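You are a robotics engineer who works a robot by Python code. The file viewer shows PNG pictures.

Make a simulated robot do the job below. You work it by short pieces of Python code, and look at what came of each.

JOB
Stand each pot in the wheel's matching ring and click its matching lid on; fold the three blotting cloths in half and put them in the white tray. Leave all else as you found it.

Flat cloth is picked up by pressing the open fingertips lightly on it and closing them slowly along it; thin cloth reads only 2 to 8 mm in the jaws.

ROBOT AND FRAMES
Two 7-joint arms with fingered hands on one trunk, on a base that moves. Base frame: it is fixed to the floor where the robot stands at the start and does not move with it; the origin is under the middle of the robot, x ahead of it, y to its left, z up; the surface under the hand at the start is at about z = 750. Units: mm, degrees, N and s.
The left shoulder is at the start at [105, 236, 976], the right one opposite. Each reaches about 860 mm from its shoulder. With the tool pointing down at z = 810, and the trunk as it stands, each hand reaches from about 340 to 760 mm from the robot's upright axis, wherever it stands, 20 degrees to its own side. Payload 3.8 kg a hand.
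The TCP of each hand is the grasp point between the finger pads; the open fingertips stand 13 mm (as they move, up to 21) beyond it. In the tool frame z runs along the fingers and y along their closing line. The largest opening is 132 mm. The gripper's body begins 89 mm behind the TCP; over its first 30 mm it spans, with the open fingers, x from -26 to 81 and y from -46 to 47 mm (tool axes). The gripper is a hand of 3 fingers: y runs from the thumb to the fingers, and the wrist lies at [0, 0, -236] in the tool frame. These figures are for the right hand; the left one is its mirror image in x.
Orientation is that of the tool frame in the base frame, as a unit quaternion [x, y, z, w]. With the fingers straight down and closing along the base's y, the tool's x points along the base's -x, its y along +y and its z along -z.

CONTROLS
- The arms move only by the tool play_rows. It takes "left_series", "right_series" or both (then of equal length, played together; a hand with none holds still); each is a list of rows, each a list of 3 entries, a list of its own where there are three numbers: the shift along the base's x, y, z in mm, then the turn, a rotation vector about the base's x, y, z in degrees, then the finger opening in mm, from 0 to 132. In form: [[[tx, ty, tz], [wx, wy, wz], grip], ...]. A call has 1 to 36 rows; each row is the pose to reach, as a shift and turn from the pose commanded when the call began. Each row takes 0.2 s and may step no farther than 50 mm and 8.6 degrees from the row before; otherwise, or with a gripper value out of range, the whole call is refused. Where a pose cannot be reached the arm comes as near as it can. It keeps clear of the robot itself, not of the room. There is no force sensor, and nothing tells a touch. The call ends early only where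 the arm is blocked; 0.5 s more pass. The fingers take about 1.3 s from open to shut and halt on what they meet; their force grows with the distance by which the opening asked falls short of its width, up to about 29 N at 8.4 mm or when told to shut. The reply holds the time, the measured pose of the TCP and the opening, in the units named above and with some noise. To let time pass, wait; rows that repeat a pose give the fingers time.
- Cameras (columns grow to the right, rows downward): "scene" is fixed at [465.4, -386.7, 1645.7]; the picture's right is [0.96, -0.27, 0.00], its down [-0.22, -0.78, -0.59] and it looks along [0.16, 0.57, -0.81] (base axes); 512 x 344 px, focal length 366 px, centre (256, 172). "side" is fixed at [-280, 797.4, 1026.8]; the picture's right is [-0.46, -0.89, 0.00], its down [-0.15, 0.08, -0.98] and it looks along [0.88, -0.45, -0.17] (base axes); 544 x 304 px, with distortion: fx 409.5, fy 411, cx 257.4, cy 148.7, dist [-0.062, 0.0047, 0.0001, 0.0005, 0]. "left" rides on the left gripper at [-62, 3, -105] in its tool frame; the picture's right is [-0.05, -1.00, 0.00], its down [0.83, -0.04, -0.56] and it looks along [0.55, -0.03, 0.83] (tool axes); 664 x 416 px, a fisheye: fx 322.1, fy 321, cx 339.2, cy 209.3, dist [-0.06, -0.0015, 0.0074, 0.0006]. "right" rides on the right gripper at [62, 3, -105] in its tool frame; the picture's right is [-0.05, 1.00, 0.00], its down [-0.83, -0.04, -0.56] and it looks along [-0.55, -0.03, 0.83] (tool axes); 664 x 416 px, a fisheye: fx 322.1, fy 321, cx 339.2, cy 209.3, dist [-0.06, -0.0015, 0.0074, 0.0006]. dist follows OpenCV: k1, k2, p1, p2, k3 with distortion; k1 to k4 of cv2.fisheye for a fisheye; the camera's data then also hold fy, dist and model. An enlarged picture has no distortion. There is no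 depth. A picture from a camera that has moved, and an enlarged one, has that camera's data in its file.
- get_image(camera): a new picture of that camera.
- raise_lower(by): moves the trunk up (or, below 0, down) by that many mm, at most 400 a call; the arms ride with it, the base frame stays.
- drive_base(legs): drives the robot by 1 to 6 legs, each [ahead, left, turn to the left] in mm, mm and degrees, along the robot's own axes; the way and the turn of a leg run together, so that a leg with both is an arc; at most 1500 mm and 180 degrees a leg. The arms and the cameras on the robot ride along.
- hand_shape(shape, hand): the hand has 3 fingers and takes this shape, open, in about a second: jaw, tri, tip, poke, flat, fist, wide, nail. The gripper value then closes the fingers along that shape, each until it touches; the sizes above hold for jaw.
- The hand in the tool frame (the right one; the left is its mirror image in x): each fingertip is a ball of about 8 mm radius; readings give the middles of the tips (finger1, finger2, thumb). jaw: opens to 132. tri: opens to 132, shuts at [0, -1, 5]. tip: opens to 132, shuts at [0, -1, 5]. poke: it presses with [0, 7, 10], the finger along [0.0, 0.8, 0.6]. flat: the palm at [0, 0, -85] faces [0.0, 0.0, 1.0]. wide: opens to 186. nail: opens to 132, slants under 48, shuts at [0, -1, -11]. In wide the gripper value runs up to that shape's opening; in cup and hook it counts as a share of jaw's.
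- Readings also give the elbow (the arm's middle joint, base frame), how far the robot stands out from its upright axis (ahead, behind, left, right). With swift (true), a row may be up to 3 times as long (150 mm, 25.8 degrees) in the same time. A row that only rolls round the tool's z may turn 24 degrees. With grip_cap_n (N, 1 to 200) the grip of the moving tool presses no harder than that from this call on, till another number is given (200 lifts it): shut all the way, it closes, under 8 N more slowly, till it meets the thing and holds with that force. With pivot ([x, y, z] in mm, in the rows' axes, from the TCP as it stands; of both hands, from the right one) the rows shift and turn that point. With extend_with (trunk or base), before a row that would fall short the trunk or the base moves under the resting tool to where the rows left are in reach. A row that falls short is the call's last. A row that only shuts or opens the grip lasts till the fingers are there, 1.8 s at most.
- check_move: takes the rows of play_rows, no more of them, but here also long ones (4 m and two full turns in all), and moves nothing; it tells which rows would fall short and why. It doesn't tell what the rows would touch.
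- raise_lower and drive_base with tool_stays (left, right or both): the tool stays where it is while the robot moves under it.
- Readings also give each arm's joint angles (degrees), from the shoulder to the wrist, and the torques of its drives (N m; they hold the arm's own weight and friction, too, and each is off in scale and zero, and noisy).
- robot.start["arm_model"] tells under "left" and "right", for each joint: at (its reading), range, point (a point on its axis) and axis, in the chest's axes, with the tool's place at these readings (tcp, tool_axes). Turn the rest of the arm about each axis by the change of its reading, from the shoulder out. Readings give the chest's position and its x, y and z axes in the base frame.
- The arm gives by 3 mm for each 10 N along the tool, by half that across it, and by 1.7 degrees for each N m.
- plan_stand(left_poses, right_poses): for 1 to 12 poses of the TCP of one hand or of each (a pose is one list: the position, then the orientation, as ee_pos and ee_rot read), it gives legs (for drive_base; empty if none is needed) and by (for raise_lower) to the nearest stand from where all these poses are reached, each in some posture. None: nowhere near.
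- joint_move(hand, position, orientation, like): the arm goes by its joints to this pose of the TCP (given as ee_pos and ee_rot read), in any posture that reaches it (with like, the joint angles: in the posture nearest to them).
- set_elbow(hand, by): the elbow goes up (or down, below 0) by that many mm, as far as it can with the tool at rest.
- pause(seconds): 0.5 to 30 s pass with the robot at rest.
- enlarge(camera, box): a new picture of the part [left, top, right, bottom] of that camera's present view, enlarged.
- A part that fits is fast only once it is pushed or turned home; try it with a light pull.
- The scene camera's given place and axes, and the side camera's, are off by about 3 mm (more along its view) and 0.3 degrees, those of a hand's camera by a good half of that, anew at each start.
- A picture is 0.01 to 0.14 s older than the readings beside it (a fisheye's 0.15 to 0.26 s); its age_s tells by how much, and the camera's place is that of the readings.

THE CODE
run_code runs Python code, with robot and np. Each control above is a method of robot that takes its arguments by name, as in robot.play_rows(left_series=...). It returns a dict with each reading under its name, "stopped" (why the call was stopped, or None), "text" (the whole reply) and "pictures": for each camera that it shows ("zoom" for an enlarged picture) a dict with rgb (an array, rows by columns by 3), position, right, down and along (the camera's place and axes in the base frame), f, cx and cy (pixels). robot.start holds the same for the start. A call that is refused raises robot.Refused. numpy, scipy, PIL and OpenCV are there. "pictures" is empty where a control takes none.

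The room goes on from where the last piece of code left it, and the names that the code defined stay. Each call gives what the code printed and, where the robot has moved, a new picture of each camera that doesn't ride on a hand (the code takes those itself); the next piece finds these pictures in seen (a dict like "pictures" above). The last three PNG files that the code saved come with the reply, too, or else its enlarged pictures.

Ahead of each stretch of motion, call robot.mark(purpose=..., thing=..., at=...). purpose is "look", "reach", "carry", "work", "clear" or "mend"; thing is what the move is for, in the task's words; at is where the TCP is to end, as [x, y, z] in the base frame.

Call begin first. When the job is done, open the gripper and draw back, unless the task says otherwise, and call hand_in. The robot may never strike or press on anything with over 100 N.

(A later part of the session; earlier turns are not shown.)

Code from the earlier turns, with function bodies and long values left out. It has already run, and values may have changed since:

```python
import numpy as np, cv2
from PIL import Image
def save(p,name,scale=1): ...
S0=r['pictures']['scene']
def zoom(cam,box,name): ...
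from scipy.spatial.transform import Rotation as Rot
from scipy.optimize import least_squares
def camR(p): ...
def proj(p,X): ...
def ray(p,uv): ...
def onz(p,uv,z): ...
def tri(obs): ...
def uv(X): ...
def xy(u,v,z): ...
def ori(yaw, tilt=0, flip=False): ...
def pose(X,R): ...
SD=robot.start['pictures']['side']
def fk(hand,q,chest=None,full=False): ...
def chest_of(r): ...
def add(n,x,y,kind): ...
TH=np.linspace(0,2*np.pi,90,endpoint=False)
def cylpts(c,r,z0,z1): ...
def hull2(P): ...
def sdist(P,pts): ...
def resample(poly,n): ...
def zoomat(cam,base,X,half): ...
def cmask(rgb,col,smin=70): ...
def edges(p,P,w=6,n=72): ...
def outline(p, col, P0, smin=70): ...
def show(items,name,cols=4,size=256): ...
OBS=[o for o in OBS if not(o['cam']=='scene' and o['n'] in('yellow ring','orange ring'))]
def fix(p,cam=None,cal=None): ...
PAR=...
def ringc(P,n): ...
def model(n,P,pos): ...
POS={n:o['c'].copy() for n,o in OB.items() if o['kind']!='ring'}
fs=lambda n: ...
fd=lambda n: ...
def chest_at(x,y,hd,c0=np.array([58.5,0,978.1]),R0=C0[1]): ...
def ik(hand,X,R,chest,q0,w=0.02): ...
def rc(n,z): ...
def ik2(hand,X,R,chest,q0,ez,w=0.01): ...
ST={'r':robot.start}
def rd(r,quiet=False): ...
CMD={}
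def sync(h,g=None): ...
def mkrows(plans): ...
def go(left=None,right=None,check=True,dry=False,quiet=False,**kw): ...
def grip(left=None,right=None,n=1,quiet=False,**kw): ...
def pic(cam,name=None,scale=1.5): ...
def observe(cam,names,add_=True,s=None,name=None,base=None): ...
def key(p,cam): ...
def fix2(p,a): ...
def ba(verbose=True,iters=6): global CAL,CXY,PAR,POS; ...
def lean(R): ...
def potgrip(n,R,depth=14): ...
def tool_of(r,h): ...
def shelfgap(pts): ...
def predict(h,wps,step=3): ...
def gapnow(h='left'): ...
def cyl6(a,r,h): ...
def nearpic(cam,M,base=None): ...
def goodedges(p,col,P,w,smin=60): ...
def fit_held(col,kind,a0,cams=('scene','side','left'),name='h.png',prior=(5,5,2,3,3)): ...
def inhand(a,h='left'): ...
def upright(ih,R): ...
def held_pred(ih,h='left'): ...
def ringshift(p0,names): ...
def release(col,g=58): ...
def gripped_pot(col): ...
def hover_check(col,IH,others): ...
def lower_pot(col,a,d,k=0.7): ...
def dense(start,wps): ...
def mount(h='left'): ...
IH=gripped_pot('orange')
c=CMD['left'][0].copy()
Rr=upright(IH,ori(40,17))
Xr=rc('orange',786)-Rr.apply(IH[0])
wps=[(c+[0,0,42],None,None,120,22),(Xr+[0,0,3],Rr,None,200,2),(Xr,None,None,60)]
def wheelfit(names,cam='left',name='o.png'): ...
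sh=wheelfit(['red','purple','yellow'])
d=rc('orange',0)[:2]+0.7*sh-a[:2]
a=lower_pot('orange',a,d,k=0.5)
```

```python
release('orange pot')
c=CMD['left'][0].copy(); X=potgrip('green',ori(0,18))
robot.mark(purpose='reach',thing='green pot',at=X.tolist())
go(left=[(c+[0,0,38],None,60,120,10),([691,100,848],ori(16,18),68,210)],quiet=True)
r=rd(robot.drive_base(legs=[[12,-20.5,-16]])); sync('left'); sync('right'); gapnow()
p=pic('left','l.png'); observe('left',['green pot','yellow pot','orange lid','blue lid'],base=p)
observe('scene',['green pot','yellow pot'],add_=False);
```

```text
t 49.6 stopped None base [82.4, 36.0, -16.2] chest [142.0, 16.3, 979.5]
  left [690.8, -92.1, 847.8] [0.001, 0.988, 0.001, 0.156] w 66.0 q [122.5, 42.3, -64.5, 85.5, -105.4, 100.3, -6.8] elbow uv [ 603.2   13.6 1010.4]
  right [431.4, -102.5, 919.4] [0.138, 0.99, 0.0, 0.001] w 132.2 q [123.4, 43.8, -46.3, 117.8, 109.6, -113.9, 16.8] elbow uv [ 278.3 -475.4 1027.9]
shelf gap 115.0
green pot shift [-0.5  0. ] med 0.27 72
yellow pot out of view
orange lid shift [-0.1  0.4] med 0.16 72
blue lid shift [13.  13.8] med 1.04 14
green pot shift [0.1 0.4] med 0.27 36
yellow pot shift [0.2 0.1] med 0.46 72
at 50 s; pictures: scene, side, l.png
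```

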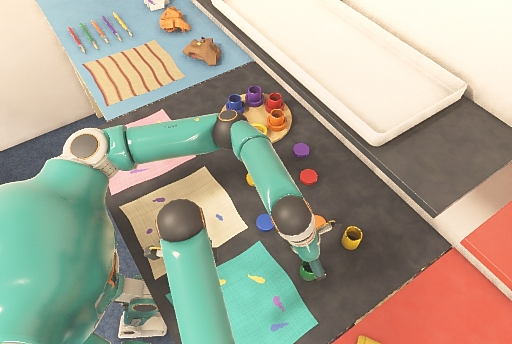

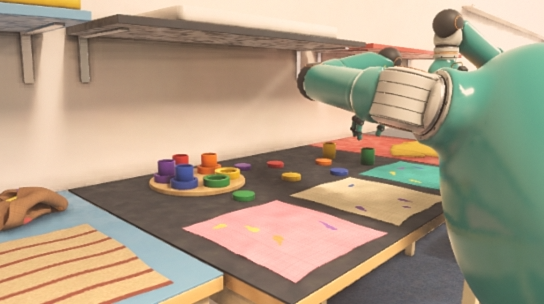

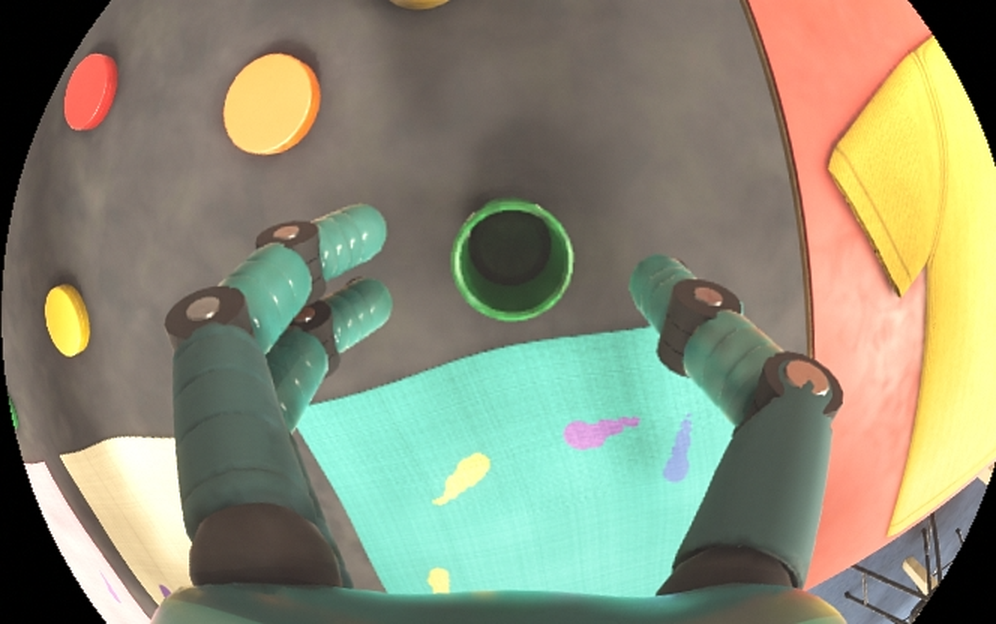

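```python
OBS.pop()
R=ori(0,18); X=potgrip('green',R)
go(left=[(X,R,63,110)],quiet=True); observe('left',['green pot'])
IH=gripped_pot('green')
c=CMD['left'][0].copy(); Rr=upright(IH,ori(36,17)); Xr=rc('green',786)-Rr.apply(IH[0])
robot.mark(purpose='carry',thing='green pot',at=(Xr-[0,0,25]).tolist())
wps=[(c+[0,0,46],None,None,120,25),(Xr+[0,0,4],Rr,None,220,3),(Xr,None,None,60)]
predict('left',wps,4)
go(left=wps); gapnow()
a=fit_held('green','pot',held_pred(IH)); p=pic('left','l.png'); sh=wheelfit(['blue','yellow']); d=rc('green',0)[:2]+0.7*sh-a[:2]; print(d)
```

```text
green pot shift [-0.6 -0.7] med 0.87 72
width 37.3 [[-12.1, 26.1, 5.2], [11.7, 26.3, 5.7], [0.0, -26.8, 3.5]]
green pot bottom [689.6 -94.4 750.1] tilt [ 0.2 -0.5] sd [0.3 0.4 0.3 0.5 0.3] px off [ 1.  -0.5 -0.5 -0.3  0.1  0.5] {'scene': 51, 'side': 26, 'left': 76}
[ 626.4 -299.5  790.8] [ 117.   42.  -67.   88. -109.   96.   -4.] 0.0 elbow [608.3  15.3 980.2] gap 134
[ 640.4 -234.4  836.2] [ 118.   53.  -63.   99. -104.  101.   -0.] 0.0 elbow [ 625.1   70.4 1002.4] gap 106
[675.6 -70.5 834.7] [109.  80. -58. 118. -97.  99.   4.] 0.0 elbow [ 619.7  227.5 1015.6] gap 101
[710.7  93.3 833.3] [100. 111. -59. 123. -91.  85.  -5.] 0.0 elbow [ 531.5  360.4 1066.5] gap 72
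[737.9 220.2 832.2] [ 97. 128. -69. 117. -86.  74. -19.] 0.0 elbow [ 456.9  402.9 1100. ] gap 49
[738.6 223.1 828.2] [ 97. 128. -69. 117. -86.  73. -19.] 0.0 elbow [ 456.2  403.2 1100.3] gap 52
t 56.8 stopped None base [82.4, 35.9, -16.2] chest [142.2, 16.3, 979.0]
  left [635.0, 438.4, 829.2] [-0.306, 0.94, 0.046, 0.143] w 36.2 q [92.5, 128.4, -65.7, 116.8, -85.0, 71.2, -19.2] elbow uv [ 454.5  399.4 1106.8]
  right [431.5, -102.5, 919.4] [0.138, 0.99, 0.0, 0.001] w 132.2 q [123.5, 43.8, -46.3, 117.7, 109.7, -113.9, 16.8] elbow uv [ 276.8 -477.5 1024.9]
  err left [-0.   0.2  1. ] [-0.  -0.   0.1]
shelf gap 51.6
green pot bottom [636.4 441.1 788.2] tilt [-0.4 -0.1] sd [0.6 0.5 0.5 0.6 0.8] px off [ 0.3  0.   2.9 -0.6 -0.3 -0.4] {'scene': 42, 'side': 28, 'left': 43}
wheel seen shifted by [0. 1.]
[-1.6 -0.8]
at 57 s; pictures: scene, side, h.png, l.png, o.png
```

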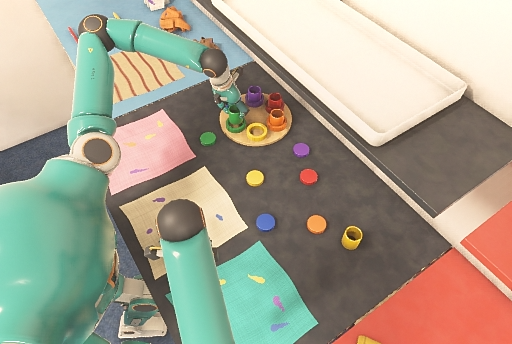

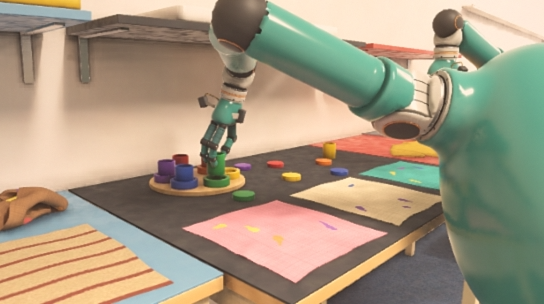

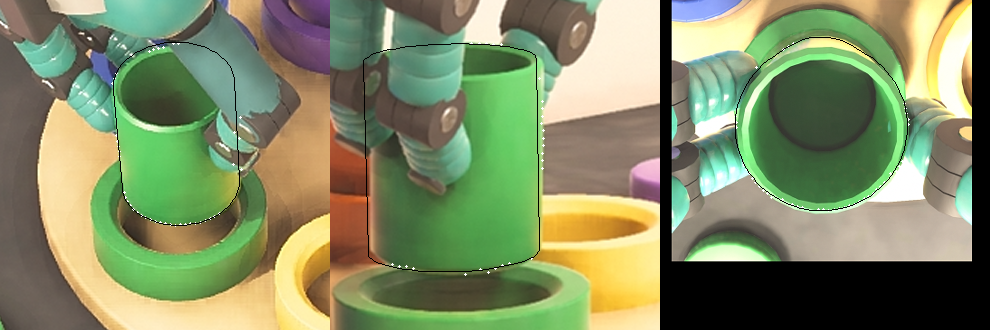

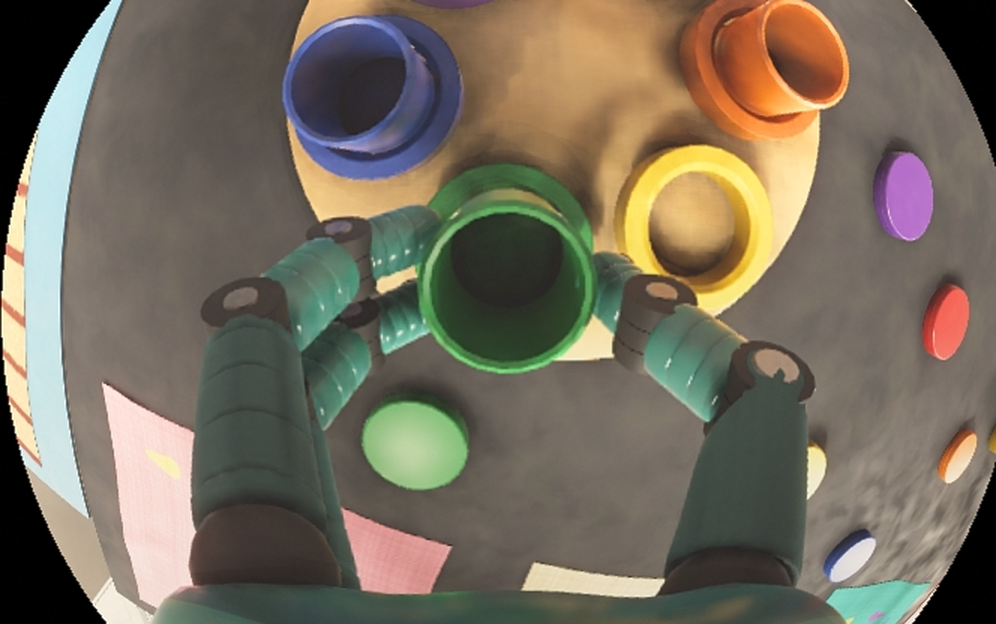

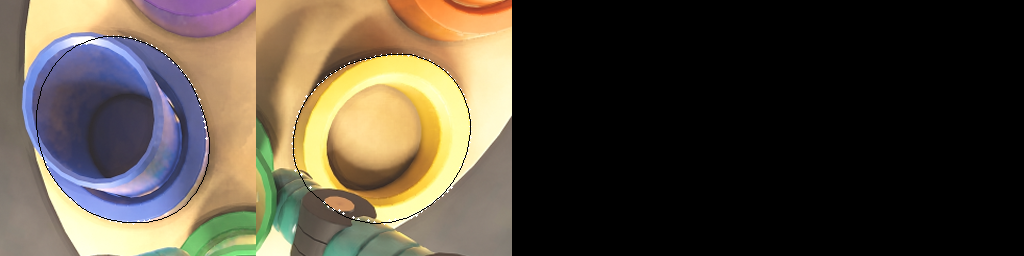

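```python
a=lower_pot('green',a,d)
assert a[2]<764
release('green pot')
c=CMD['left'][0].copy(); R=ori(-14,18); X=potgrip('yellow',R)
robot.mark(purpose='reach',thing='yellow pot',at=X.tolist())
wps=[(c+[0,0,40],None,60,120,10),(X+[0,0,46],R,66,220,10),(X,R,63,100)]
predict('left',wps,4)
go(left=wps); gapnow()
o=observe('left',['yellow pot'],add_=True,name='o.png')
```

```text
err [-2.1 -0.   4.2] [1.65, 4.79, 3.55, -0.4, 0.15, -1.07, -0.04]
green pot bottom [635.4 438.6 764.4] tilt [-0.8 -1.4] sd [0.7 0.7 0.7 0.9 1. ] px off [-0.3  0.  -1.7 -0.4  0.2  0.2] {'scene': 9, 'side': 11, 'left': 14}
to ring [-0.7  0.9]
Traceback (most recent call last):
  File "code42", line 3, in <module>
    assert a[2]<764
           ^^^^^^^^
AssertionError
at 58 s; pictures: scene, side, h.png
```

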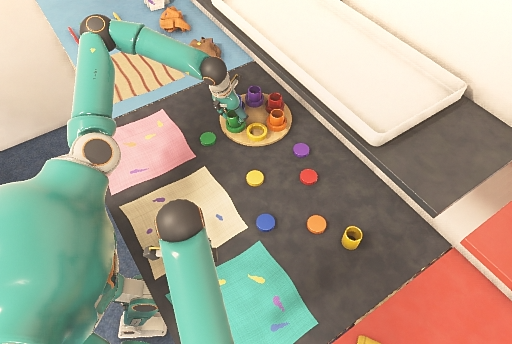

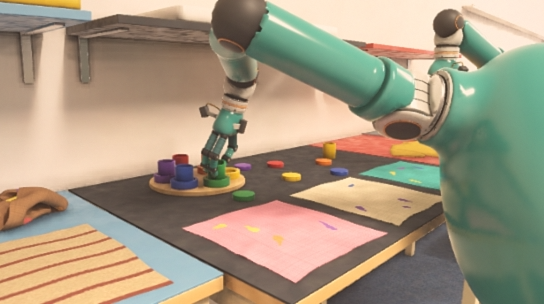

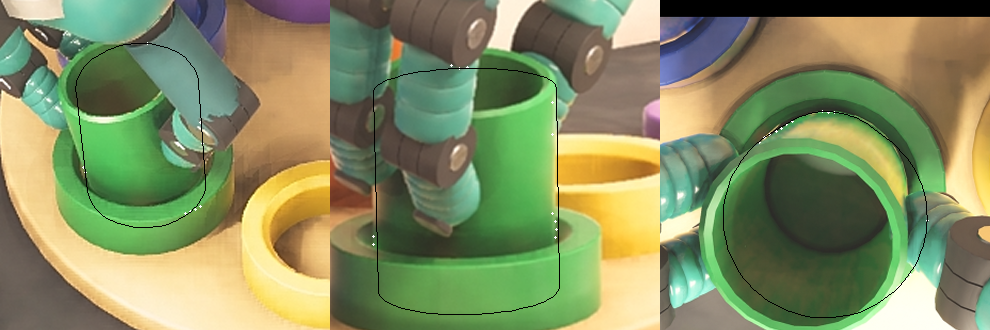

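```python
p=pic('left','l.png'); print(ST['r']['left_fingertips'],ST['r']['left_width'])
a=fit_held('green','pot',[636,439,769,-1,-10],prior=(5,5,5,8,8))
a=fit_held('green','pot',a,prior=(5,5,5,8,8))
save(zoomat('side',SD,rc('green',790),44),'z.png',1.5); print(rc('green',0))
```

```text
[[-11.9, 27.2, 5.7], [11.9, 27.0, 5.9], [0.3, -23.9, 3.0]] 36.9
green pot bottom [635.5 439.3 769.2] tilt [-1.3 -8.7] sd [0.8 0.6 0.7 0.9 1.3] px off [-0.   0.  -0.4  0.3  0.1  0.1] {'side': 21, 'left': 42}
green pot bottom [635.  440.1 769.8] tilt [-0.5 -7.7] sd [0.8 0.9 0.6 1.3 1.2] px off [ 0.2  0.1  0.4  0.9 -0.   0. ] {'scene': 11, 'side': 19, 'left': 40}
[634.8 439.6   0. ]
at 58 s; pictures: l.png, h.png, z.png
```

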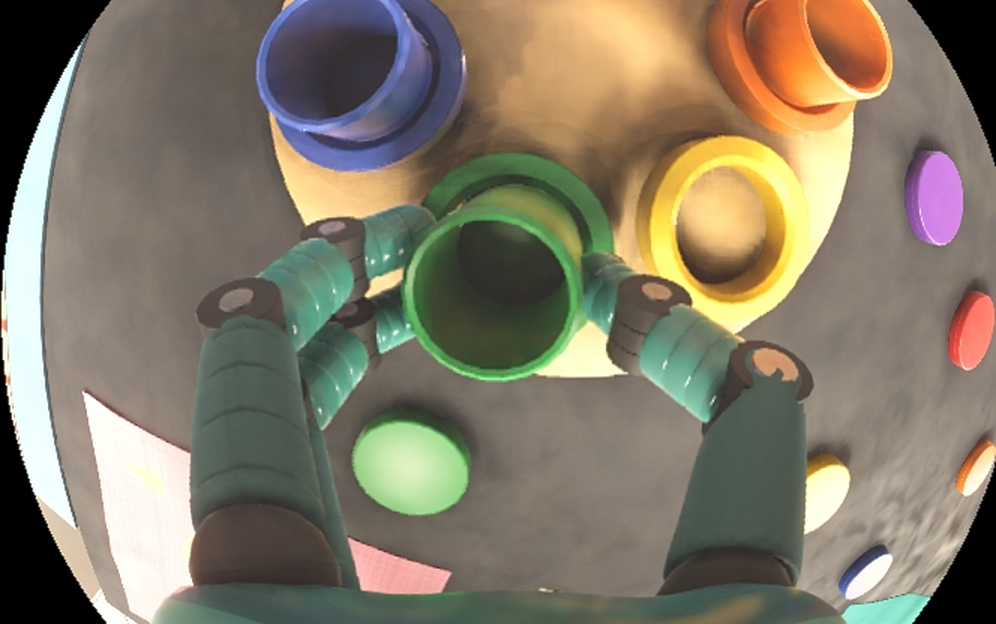

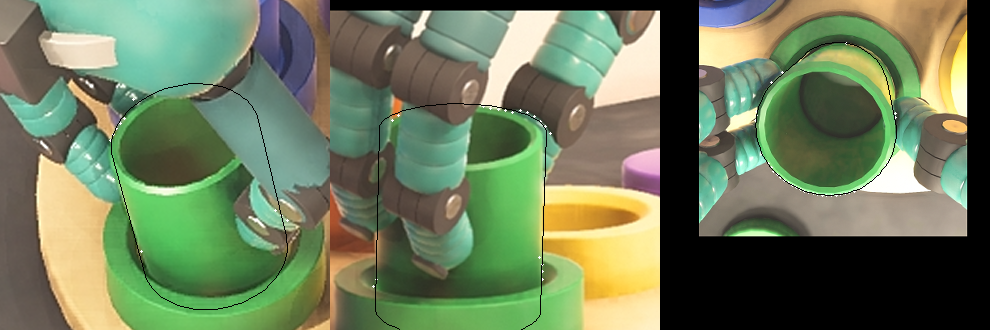

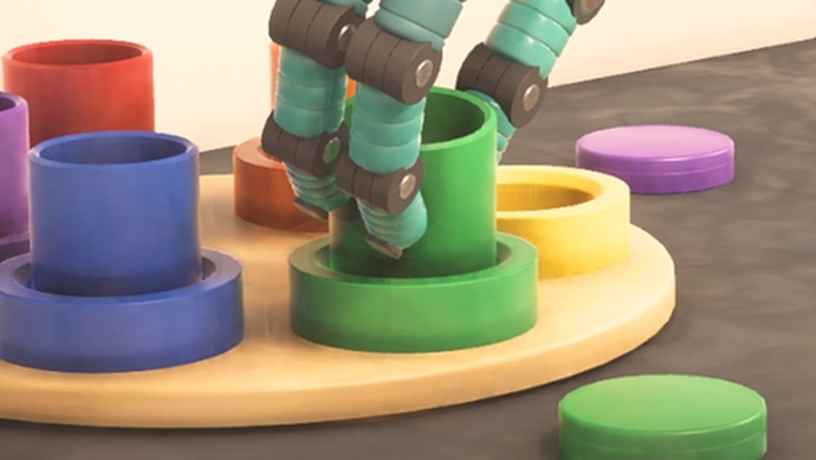

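```python
robot.mark(purpose='mend',thing='green pot',at=CMD['left'][0].tolist())
tp,tR=tool_of(ST['r'],'left'); IH=inhand(a); piv=a[:3].copy(); dR=Rot.from_rotvec(np.radians([-a[3],-a[4]+0.5,0]))
c2=np.r_[rc('green',0)[:2],piv[2]+1]+dR.apply(tp-piv)
go(left=[(c2,dR*tR,None,45)]); print(ST['r']['left_joint torques'])
a=fit_held('green','pot',held_pred(IH),prior=(5,5,4,5,5)); print(rc('green',0)[:2]-a[:2]); p=pic('left','l.png')
```

```text
t 59.8 stopped None base [82.4, 35.9, -16.2] chest [141.6, 16.7, 978.4]
  left [634.8, 436.3, 805.9] [-0.302, 0.947, 0.075, 0.078] w 37.5 q [89.9, 121.6, -64.3, 111.0, -83.5, 78.1, -21.2] elbow uv [ 488.1  389.  1091.1]
  right [429.9, -100.4, 920.0] [0.138, 0.99, 0.0, 0.001] w 132.2 q [123.5, 43.8, -46.3, 117.7, 109.7, -113.9, 16.8] elbow uv [ 276.8 -477.5 1024.9]
  err left [-1.3 -0.1 -0. ] [ 0.2 -0.1  0. ]
[5.62, 8.27, 6.52, -1.83, -0.13, -0.43, -0.01]
green pot bottom [634.  439.9 767.6] tilt [0.2 1. ] sd [0.8 0.5 0.5 0.7 1.1] px off [ 2.   1.9  0.3  0.1 -0.3 -0. ] {'scene': 26, 'side': 20, 'left': 46}
[ 0.8 -0.3]
at 60 s; pictures: scene, side, h.png, l.png
```

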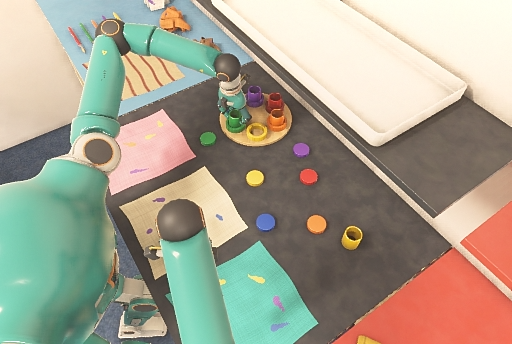

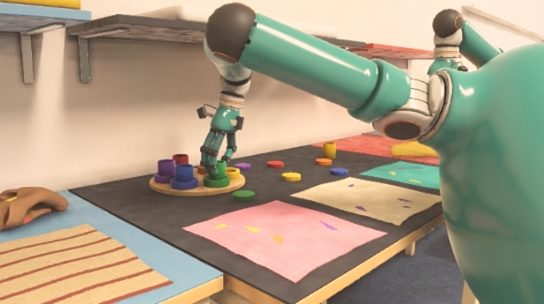

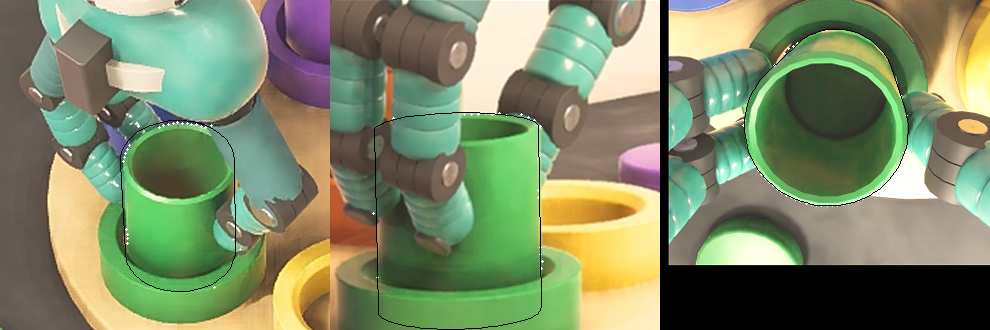

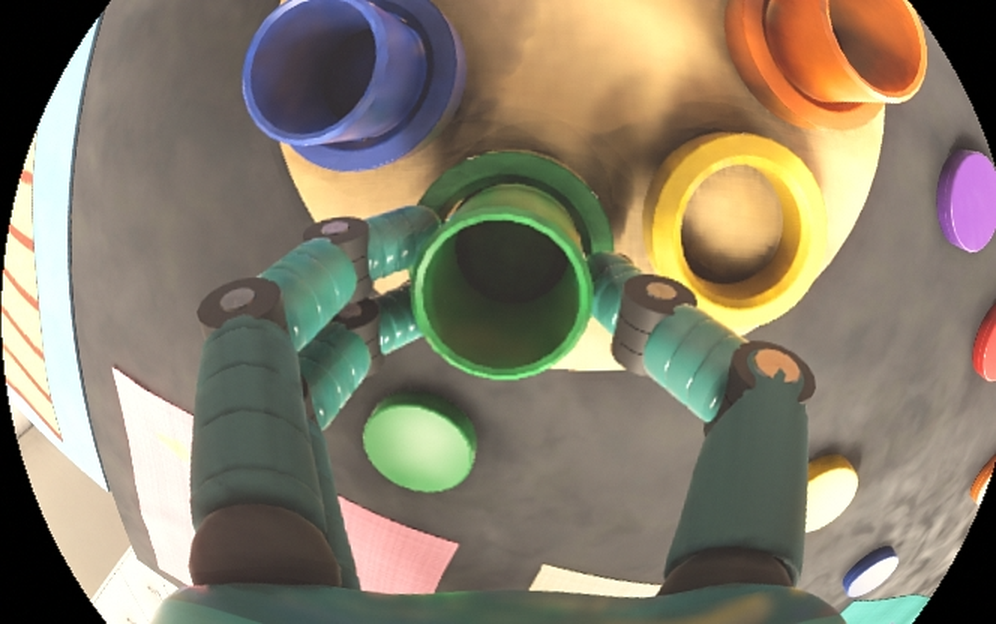

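```python
IH=inhand(a)
go(left=[(CMD['left'][0]+[-1,0,-6],None,None,30)]); print(ST['r']['left_joint torques'])
a=fit_held('green','pot',held_pred(IH),prior=(5,5,4,5,5)); print(rc('green',0)[:2]-a[:2])
```

```text
t 60.5 stopped None base [82.4, 35.9, -16.2] chest [141.6, 16.7, 978.4]
  left [634.2, 437.2, 800.8] [-0.302, 0.947, 0.073, 0.078] w 37.8 q [89.5, 121.7, -64.7, 111.4, -83.8, 77.1, -20.8] elbow uv [ 488.7  387.3 1091.6]
  right [429.9, -100.5, 919.9] [0.138, 0.99, 0.0, 0.001] w 132.2 q [123.5, 43.8, -46.3, 117.7, 109.7, -113.9, 16.8] elbow uv [ 276.8 -477.5 1024.9]
  err left [-0.9  0.8  0.9] [-0.1 -0.1 -0. ]
[4.08, 7.88, 5.59, -1.07, -0.09, -0.44, 0.02]
green pot bottom [634.2 439.2 763.6] tilt [1.9 0.1] sd [0.9 0.7 0.6 1.  1.3] px off [ 0.5  0.7 -0.9  0.  -0.   0.2] {'scene': 22, 'side': 20, 'left': 39}
[0.6 0.3]
at 61 s; pictures: scene, side, h.png
```

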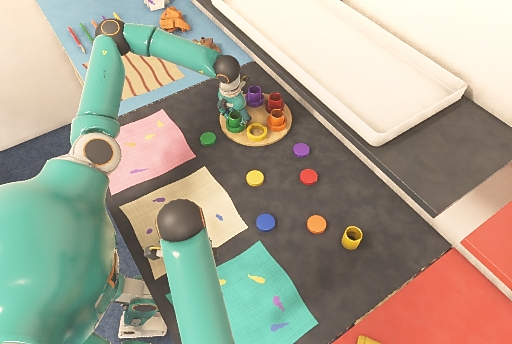

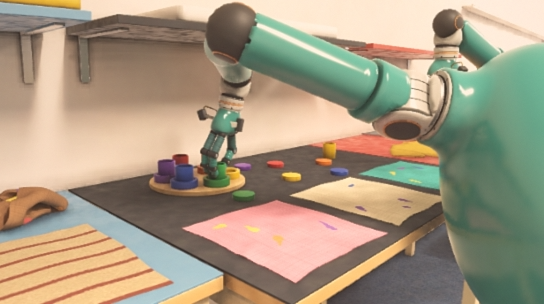

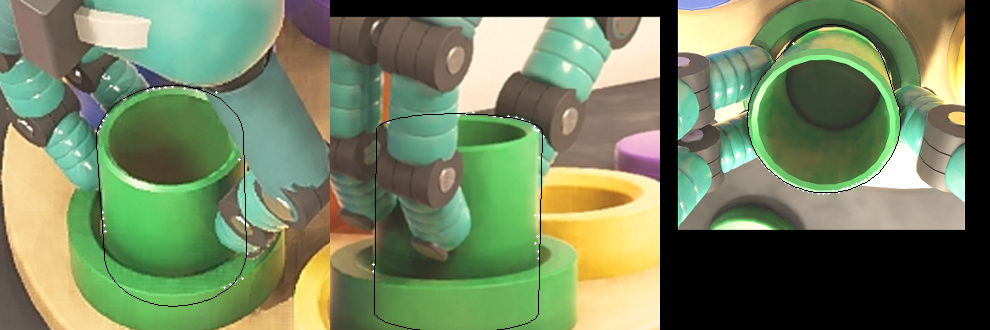

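```python
release('green pot')
c=CMD['left'][0].copy(); R=ori(-14,18); X=potgrip('yellow',R)
robot.mark(purpose='reach',thing='yellow pot',at=X.tolist())
wps=[(c+[0,0,40],None,60,120,10),(X+[0,0,46],R,66,220,10),(X,R,63,100)]
predict('left',wps,4)
go(left=wps); gapnow()
o=observe('left',['yellow pot'],add_=True,name='o.png')
save(zoomat('side',SD,rc('green',790)+[40,20,0],58),'z.png',1.5)
save(zoomat('scene',S0,[709,463,790],44),'z2.png',1.5)
```

```text
[738.1 221.3 799.9] [ 90. 121. -65. 111. -84.  77. -21.] 0.0 elbow [ 487.9  387.  1090.3] gap 57
[740.8 180.3 839.7] [ 93. 117. -58. 110. -83.  87. -21.] 0.0 elbow [ 505.9  377.5 1080.4] gap 22
[751.7  10.5 838.6] [103.  90. -55. 106. -94.  96. -18.] 0.0 elbow [ 598.2  281.3 1022.8] gap 25
[ 762.7 -160.7  837.6] [ 113.   65.  -59.   87. -103.   96.  -29.] 0.0 elbow [632.7 140.8 999.5] gap 26
[ 771.4 -294.3  831.7] [ 120.   44.  -63.   59. -107.   88.  -47.] 0.0 elbow [609.4  20.  999.2] gap 31
[ 771.4 -295.2  790.8] [ 117.   43.  -64.   61. -109.   85.  -46.] 0.0 elbow [611.1  23.3 978.1] gap 70
t 66.1 stopped None base [82.4, 35.9, -16.2] chest [142.0, 16.2, 980.0]
  left [824.7, -47.1, 789.8] [0.121, 0.981, -0.017, 0.152] w 63.2 q [116.3, 42.6, -63.3, 60.2, -109.0, 85.3, -45.9] elbow uv [610.3  21.8 976. ]
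  right [430.0, -100.5, 919.8] [0.138, 0.99, 0.0, 0.001] w 132.2 q [123.4, 43.8, -46.3, 117.8, 109.6, -113.9, 16.8] elbow uv [ 273.2 -478.7 1025.3]
  err left [-0.  -1.9 -1. ] [ 0.3  0.3 -0. ]
shelf gap 70.6
yellow pot shift [-1.4 -0.4] med 0.56 61
at 66 s; pictures: scene, side, o.png, z.png, z2.png
```

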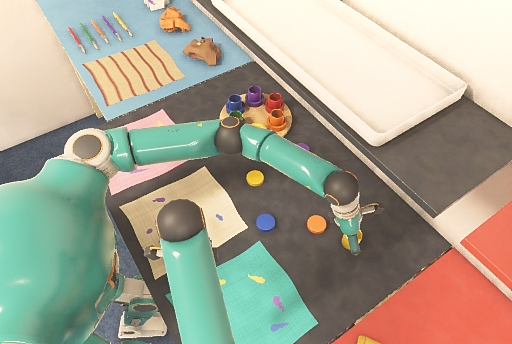

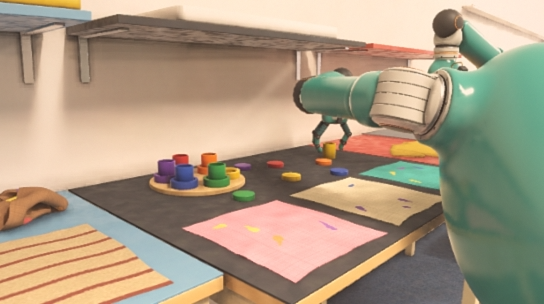

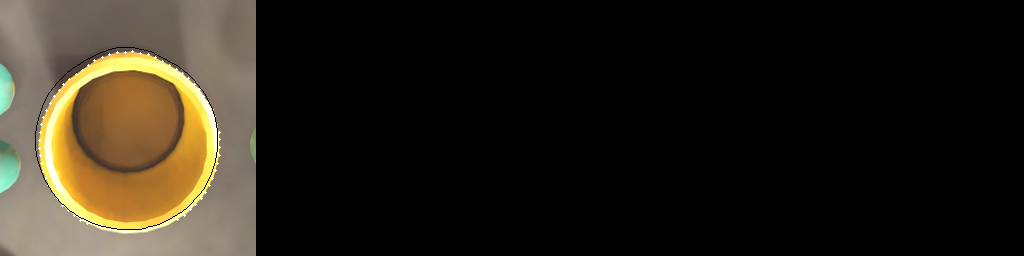

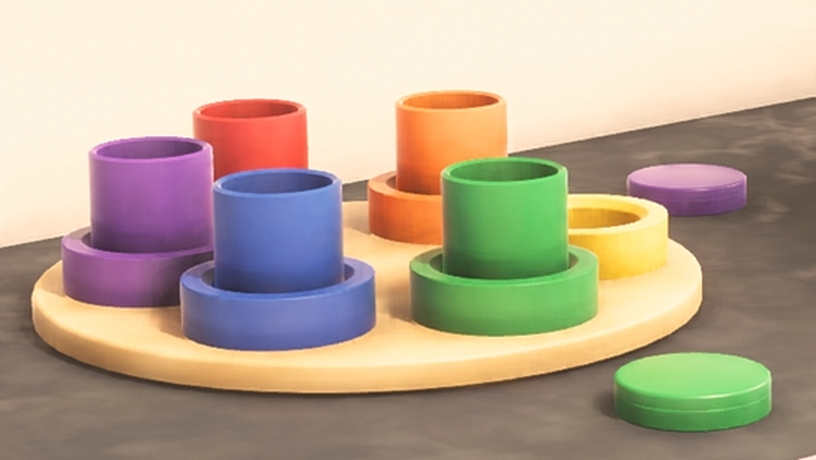

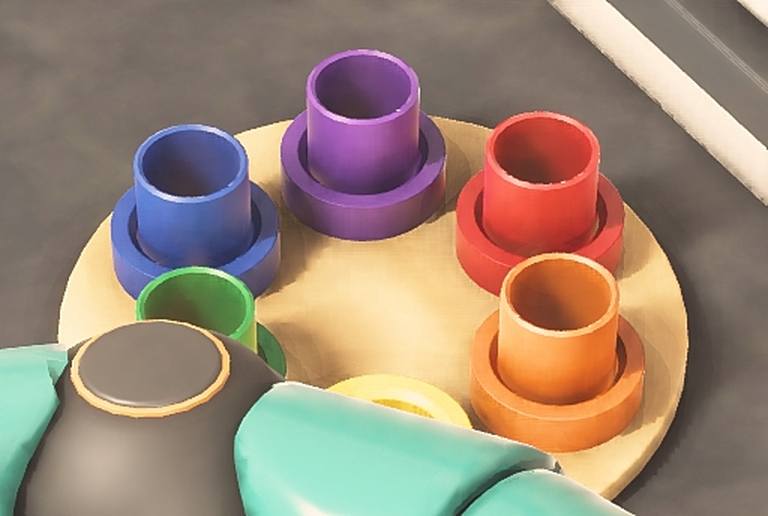

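```python
IH=gripped_pot('yellow')
c=CMD['left'][0].copy(); Rr=upright(IH,ori(-7,17)); Xr=rc('yellow',784)-Rr.apply(IH[0])
robot.mark(purpose='carry',thing='yellow pot',at=(Xr-[0,0,25]).tolist())
wps=[(c+[0,0,44],None,None,120,25),(Xr+[0,0,8],Rr,None,220,5),(Xr,None,None,60)]
go(left=wps); gapnow()
a=fit_held('yellow','pot',held_pred(IH)); p=pic('left','l.png'); sh=wheelfit(['blue','green','red','purple']); d=rc('yellow',0)[:2]+0.7*sh-a[:2]; print(d)
```

```text
width 36.9 [[-12.1, 26.1, 4.4], [12.2, 27.0, 4.9], [0.2, -28.6, 4.1]]
yellow pot bottom [825.2 -46.  749.4] tilt [ 0.4 -0.2] sd [0.3 0.4 0.3 0.4 0.3] px off [ 2.1 -2.1 -1.4 -2.   0.4  0.6] {'scene': 53, 'side': 67, 'left': 67}
t 71.1 stopped None base [82.4, 35.9, -16.2] chest [142.1, 16.3, 979.8]
  left [690.9, 384.9, 823.8] [0.06, 0.987, -0.014, 0.151] w 36.6 q [89.7, 120.5, -61.7, 107.8, -77.1, 64.2, -65.4] elbow uv [ 492.8  383.8 1091.6]
  right [430.1, -100.5, 919.8] [0.138, 0.99, 0.0, 0.001] w 132.2 q [123.4, 43.8, -46.3, 117.8, 109.6, -113.9, 16.8] elbow uv [ 273.2 -478.7 1025.3]
  err left [-1.  -0.8 -0.9] [-0.1  0.1 -0. ]
shelf gap 35.6
yellow pot bottom [693.4 385.4 784.3] tilt [-0.7 -0.8] sd [0.6 0.6 0.6 0.7 0.7] px off [-1.1 -1.3 -0.9  0.6  0.2 -0.1] {'scene': 29, 'side': 57, 'left': 40}
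wheel seen shifted by [-2.4 -2.4]
[-3.1 -0.7]
at 71 s; pictures: scene, side, h.png, l.png, o.png
```

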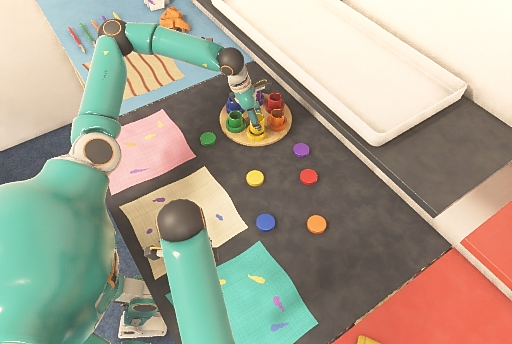

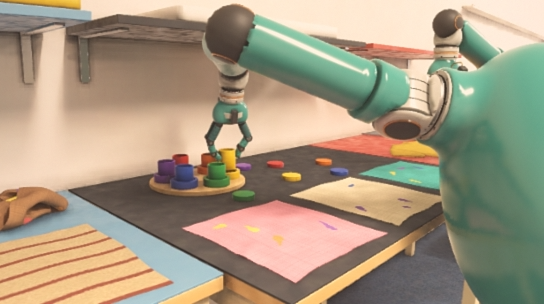

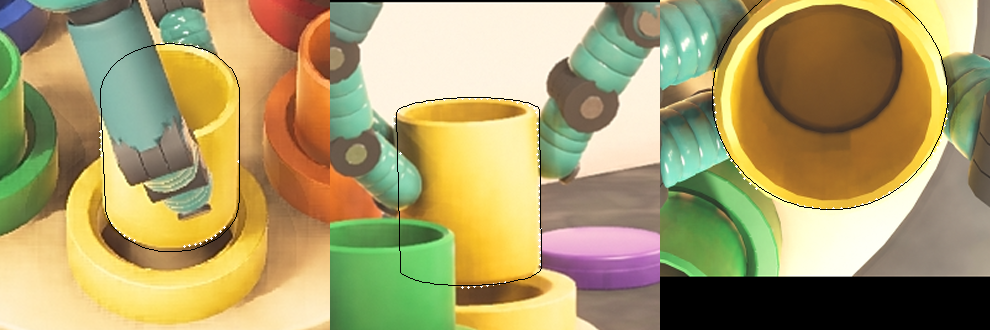

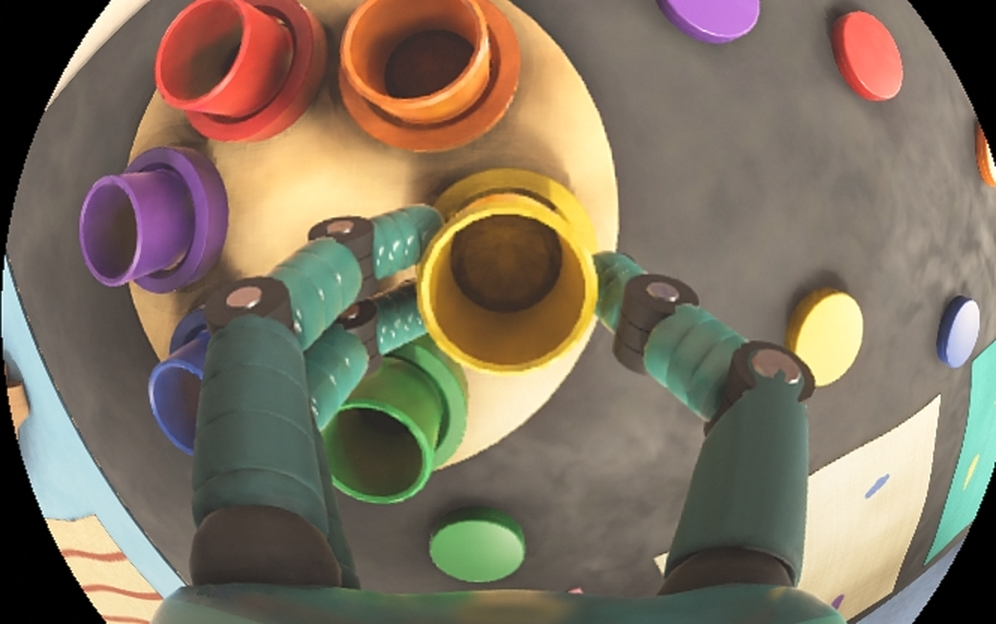

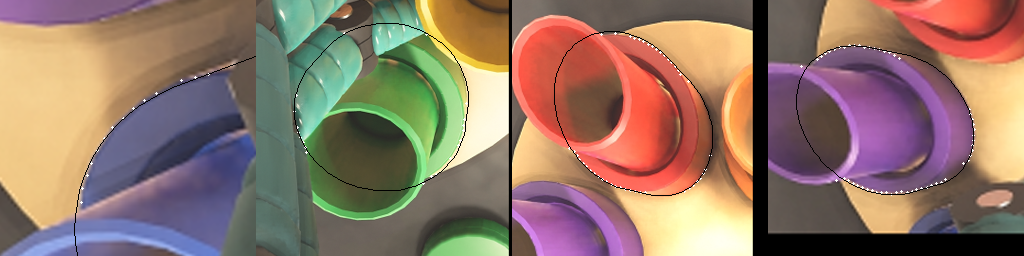

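```python
print('scene'); wheelfit(['purple','green','red'],'scene',name='o1.png'); print('side'); wheelfit(['purple','green','blue'],'side',name='o2.png')
def circ(c,r,z): return np.c_[c[0]+r*np.cos(TH),c[1]+r*np.sin(TH),np.full(len(TH),z)]
def overlay(cam,curves,M,name,scale=2,base=None):
    p=fix(nearpic(cam,M,base),cam); im=cv2.resize(np.ascontiguousarray(p['rgb']),None,fx=scale,fy=scale,interpolation=cv2.INTER_CUBIC)
    for C,col in curves:
        for q in (proj(p,C)+.5)*scale-.5: cv2.circle(im,(int(round(q[0])),int(round(q[1]))),1,col,-1)
    if name: Image.fromarray(im).save(name)
    return im
zr=PAR['zt']+PAR['wh']+PAR['ringh']; cy_=ringc(PAR,'yellow'); M=model('yellow ring',PAR,POS)
cur=[(circ(cy_,PAR['ringr'],zr),(0,0,255)),(circ(cy_,27,zr),(0,0,255)),(cyl6(a,PAR['potr'],PAR['poth']),(255,0,0))]
i1=overlay('left',cur,M,None); i2=overlay('scene',cur,M+[0,0,15],None)
Image.fromarray(np.hstack([cv2.resize(i1,(688,688)),i2[:,168:856]])).save('z.png')
```

```text
scene
wheel seen shifted by [0.2 0.1]
side
wheel seen shifted by [0.2 0.2]
at 71 s; pictures: o1.png, o2.png, z.png
```

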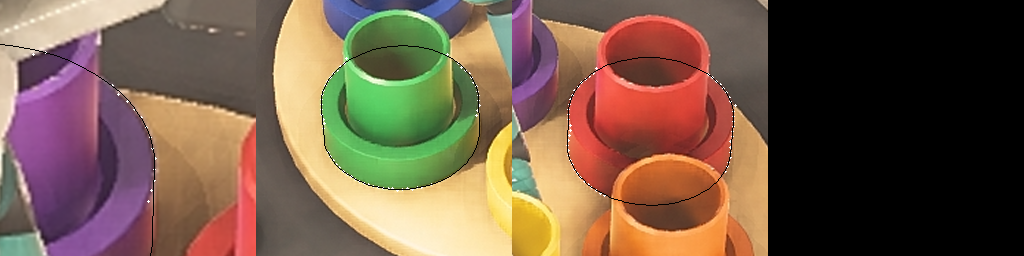

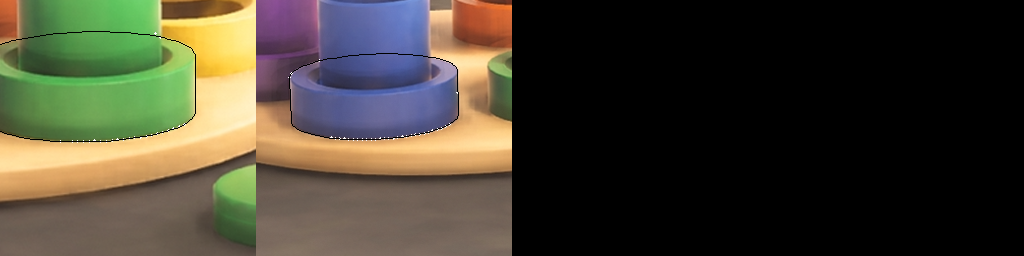

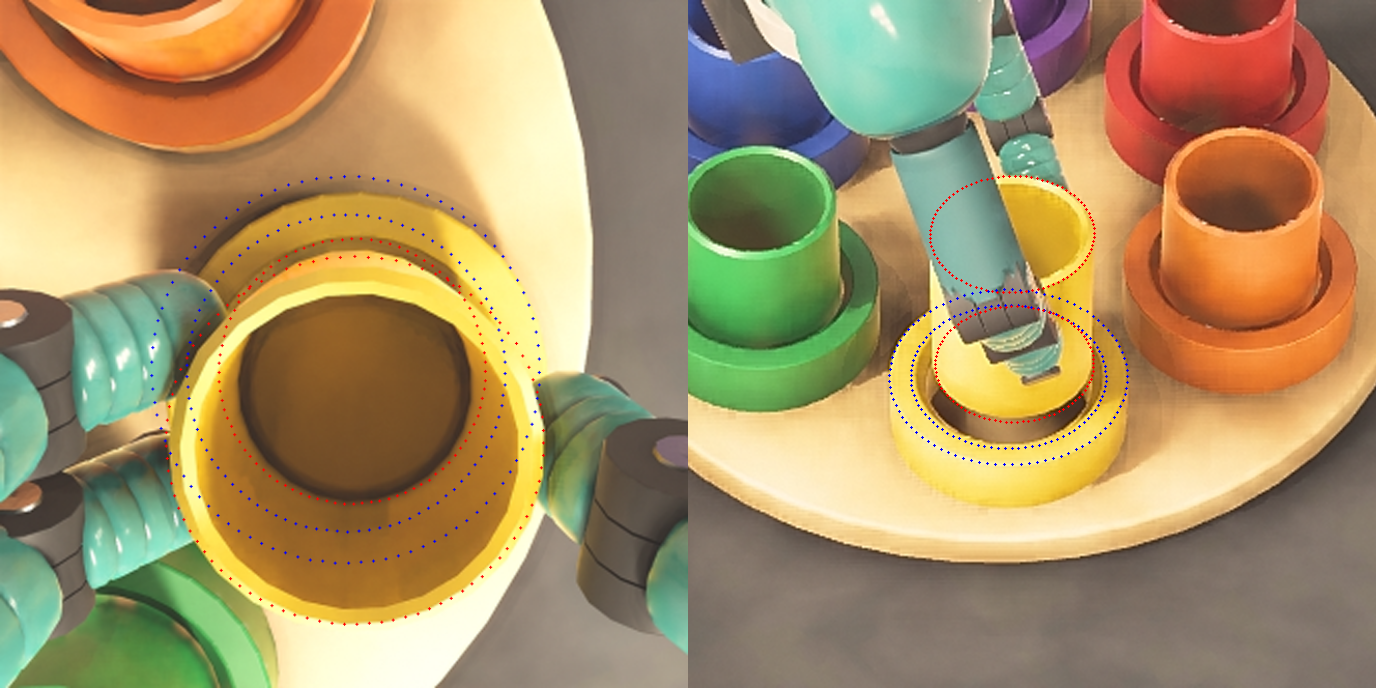

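```python
a[3:]=0; a[2]-=0.8
a=lower_pot('yellow',a,np.array([-1.4,0.7])); p=pic('left','l.png')
```

```text
err [ 0.2 -0.3 -0.6] [4.17, 9.58, 5.43, -1.4, -0.13, -0.27, 0.02]
yellow pot bottom [693.2 385.2 761.7] tilt [-0.9 -0.9] sd [1.2 0.8 0.8 1.1 1.8] px off [-0.   0.  -1.4  0.3  0.2  0.1] {'side': 39, 'left': 31}
to ring [-1.2  1.3]
at 72 s; pictures: scene, side, h.png, l.png
```

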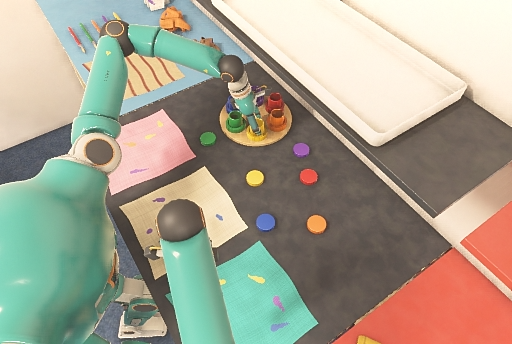

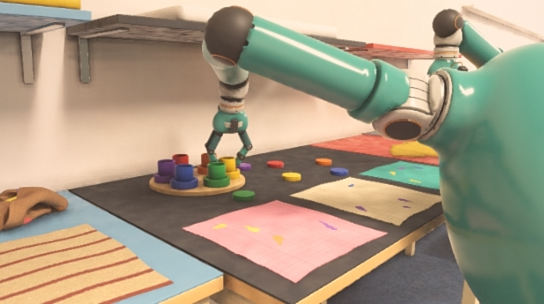

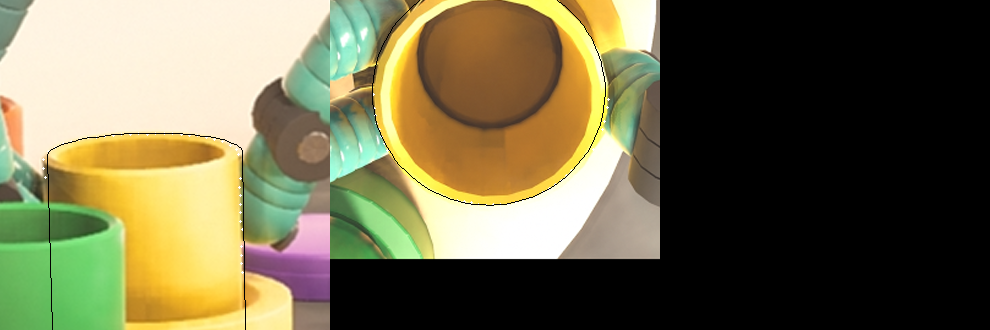

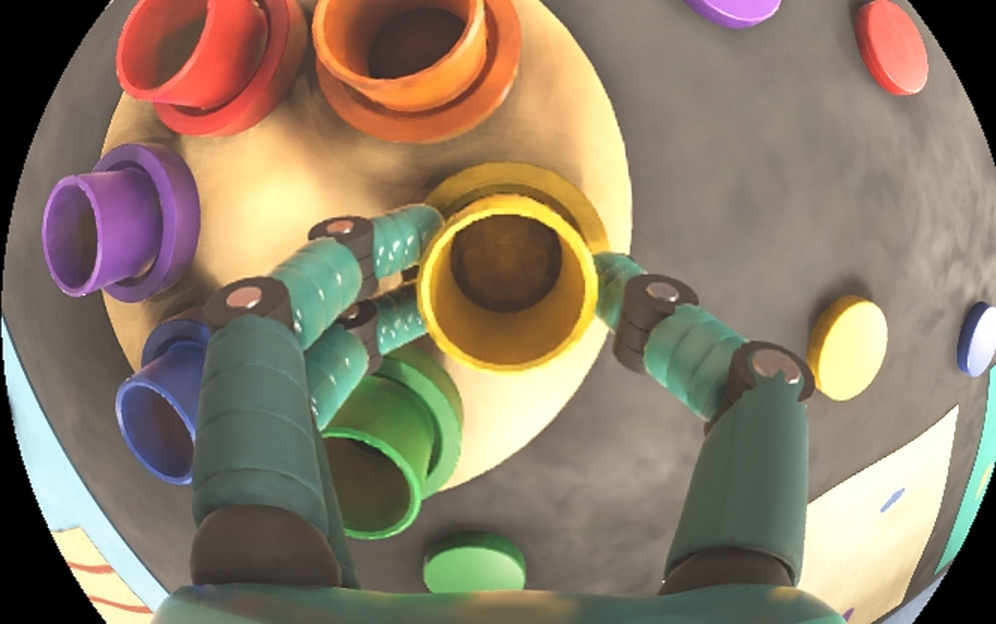

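```python
release('yellow pot')
c=CMD['left'][0].copy(); R=ori(18,0); X=np.r_[POS['green lid'],763.5]
robot.mark(purpose='reach',thing='green lid',at=X.tolist())
wps=[(c+[0,0,42],None,60,120,10),(X+[10,-10,70],ori(16,3),70,200,25),(X+[0,0,14],R,70,110)]
predict('left',wps+[(X,R,70,50)],3)
go(left=wps); gapnow()
p=pic('left','l.png'); o=observe('left',['green lid'],name='o.png',base=p)
```

```text
[775.6 156.8 801.8] [ 88. 120. -64. 109. -79.  60. -65.] 0.0 elbow [ 494.   383.3 1089. ] gap 58
[767.4 160.5 843.2] [ 90. 122. -60. 108. -75.  67. -65.] 0.0 elbow [ 483.9  387.4 1096.1] gap 20
[685.2 198.1 836.8] [ 89. 133. -62. 119. -69.  71. -51.] 0.0 elbow [ 434.8  401.7 1124.1] gap 53
[637.9 226.3 795.2] [ 87. 137. -69. 125. -68.  67. -45.] 0.0 elbow [ 416.4  403.7 1134.5] gap 94
[635.9 230.3 764.7] [ 85. 135. -73. 125. -70.  62. -44.] 0.0 elbow [ 427.5  401.6 1130.1] gap 115
[635.9 230.3 763.5] [ 85. 135. -73. 125. -70.  62. -44.] 0.0 elbow [ 428.   401.4 1129.8] gap 116
t 76.1 stopped None base [82.4, 35.9, -16.2] chest [142.0, 16.3, 980.2]
  left [535.9, 412.1, 777.4] [-0.159, 0.987, 0.001, 0.0] w 69.0 q [84.1, 135.7, -70.6, 124.7, -68.6, 64.1, -44.6] elbow uv [ 423.4  402.4 1133.9]
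  right [430.0, -100.5, 919.9] [0.138, 0.99, 0.0, 0.001] w 132.2 q [123.4, 43.8, -46.3, 117.8, 109.5, -113.9, 16.8] elbow uv [ 273.2 -478.7 1025.3]
  err left [ 0.9 -1.6 -0.1] [0.1 0.  0.3]
shelf gap 105.6
green lid shift [-1.5 -0.2] med 0.22 62
at 76 s; pictures: scene, side, l.png, o.png
```

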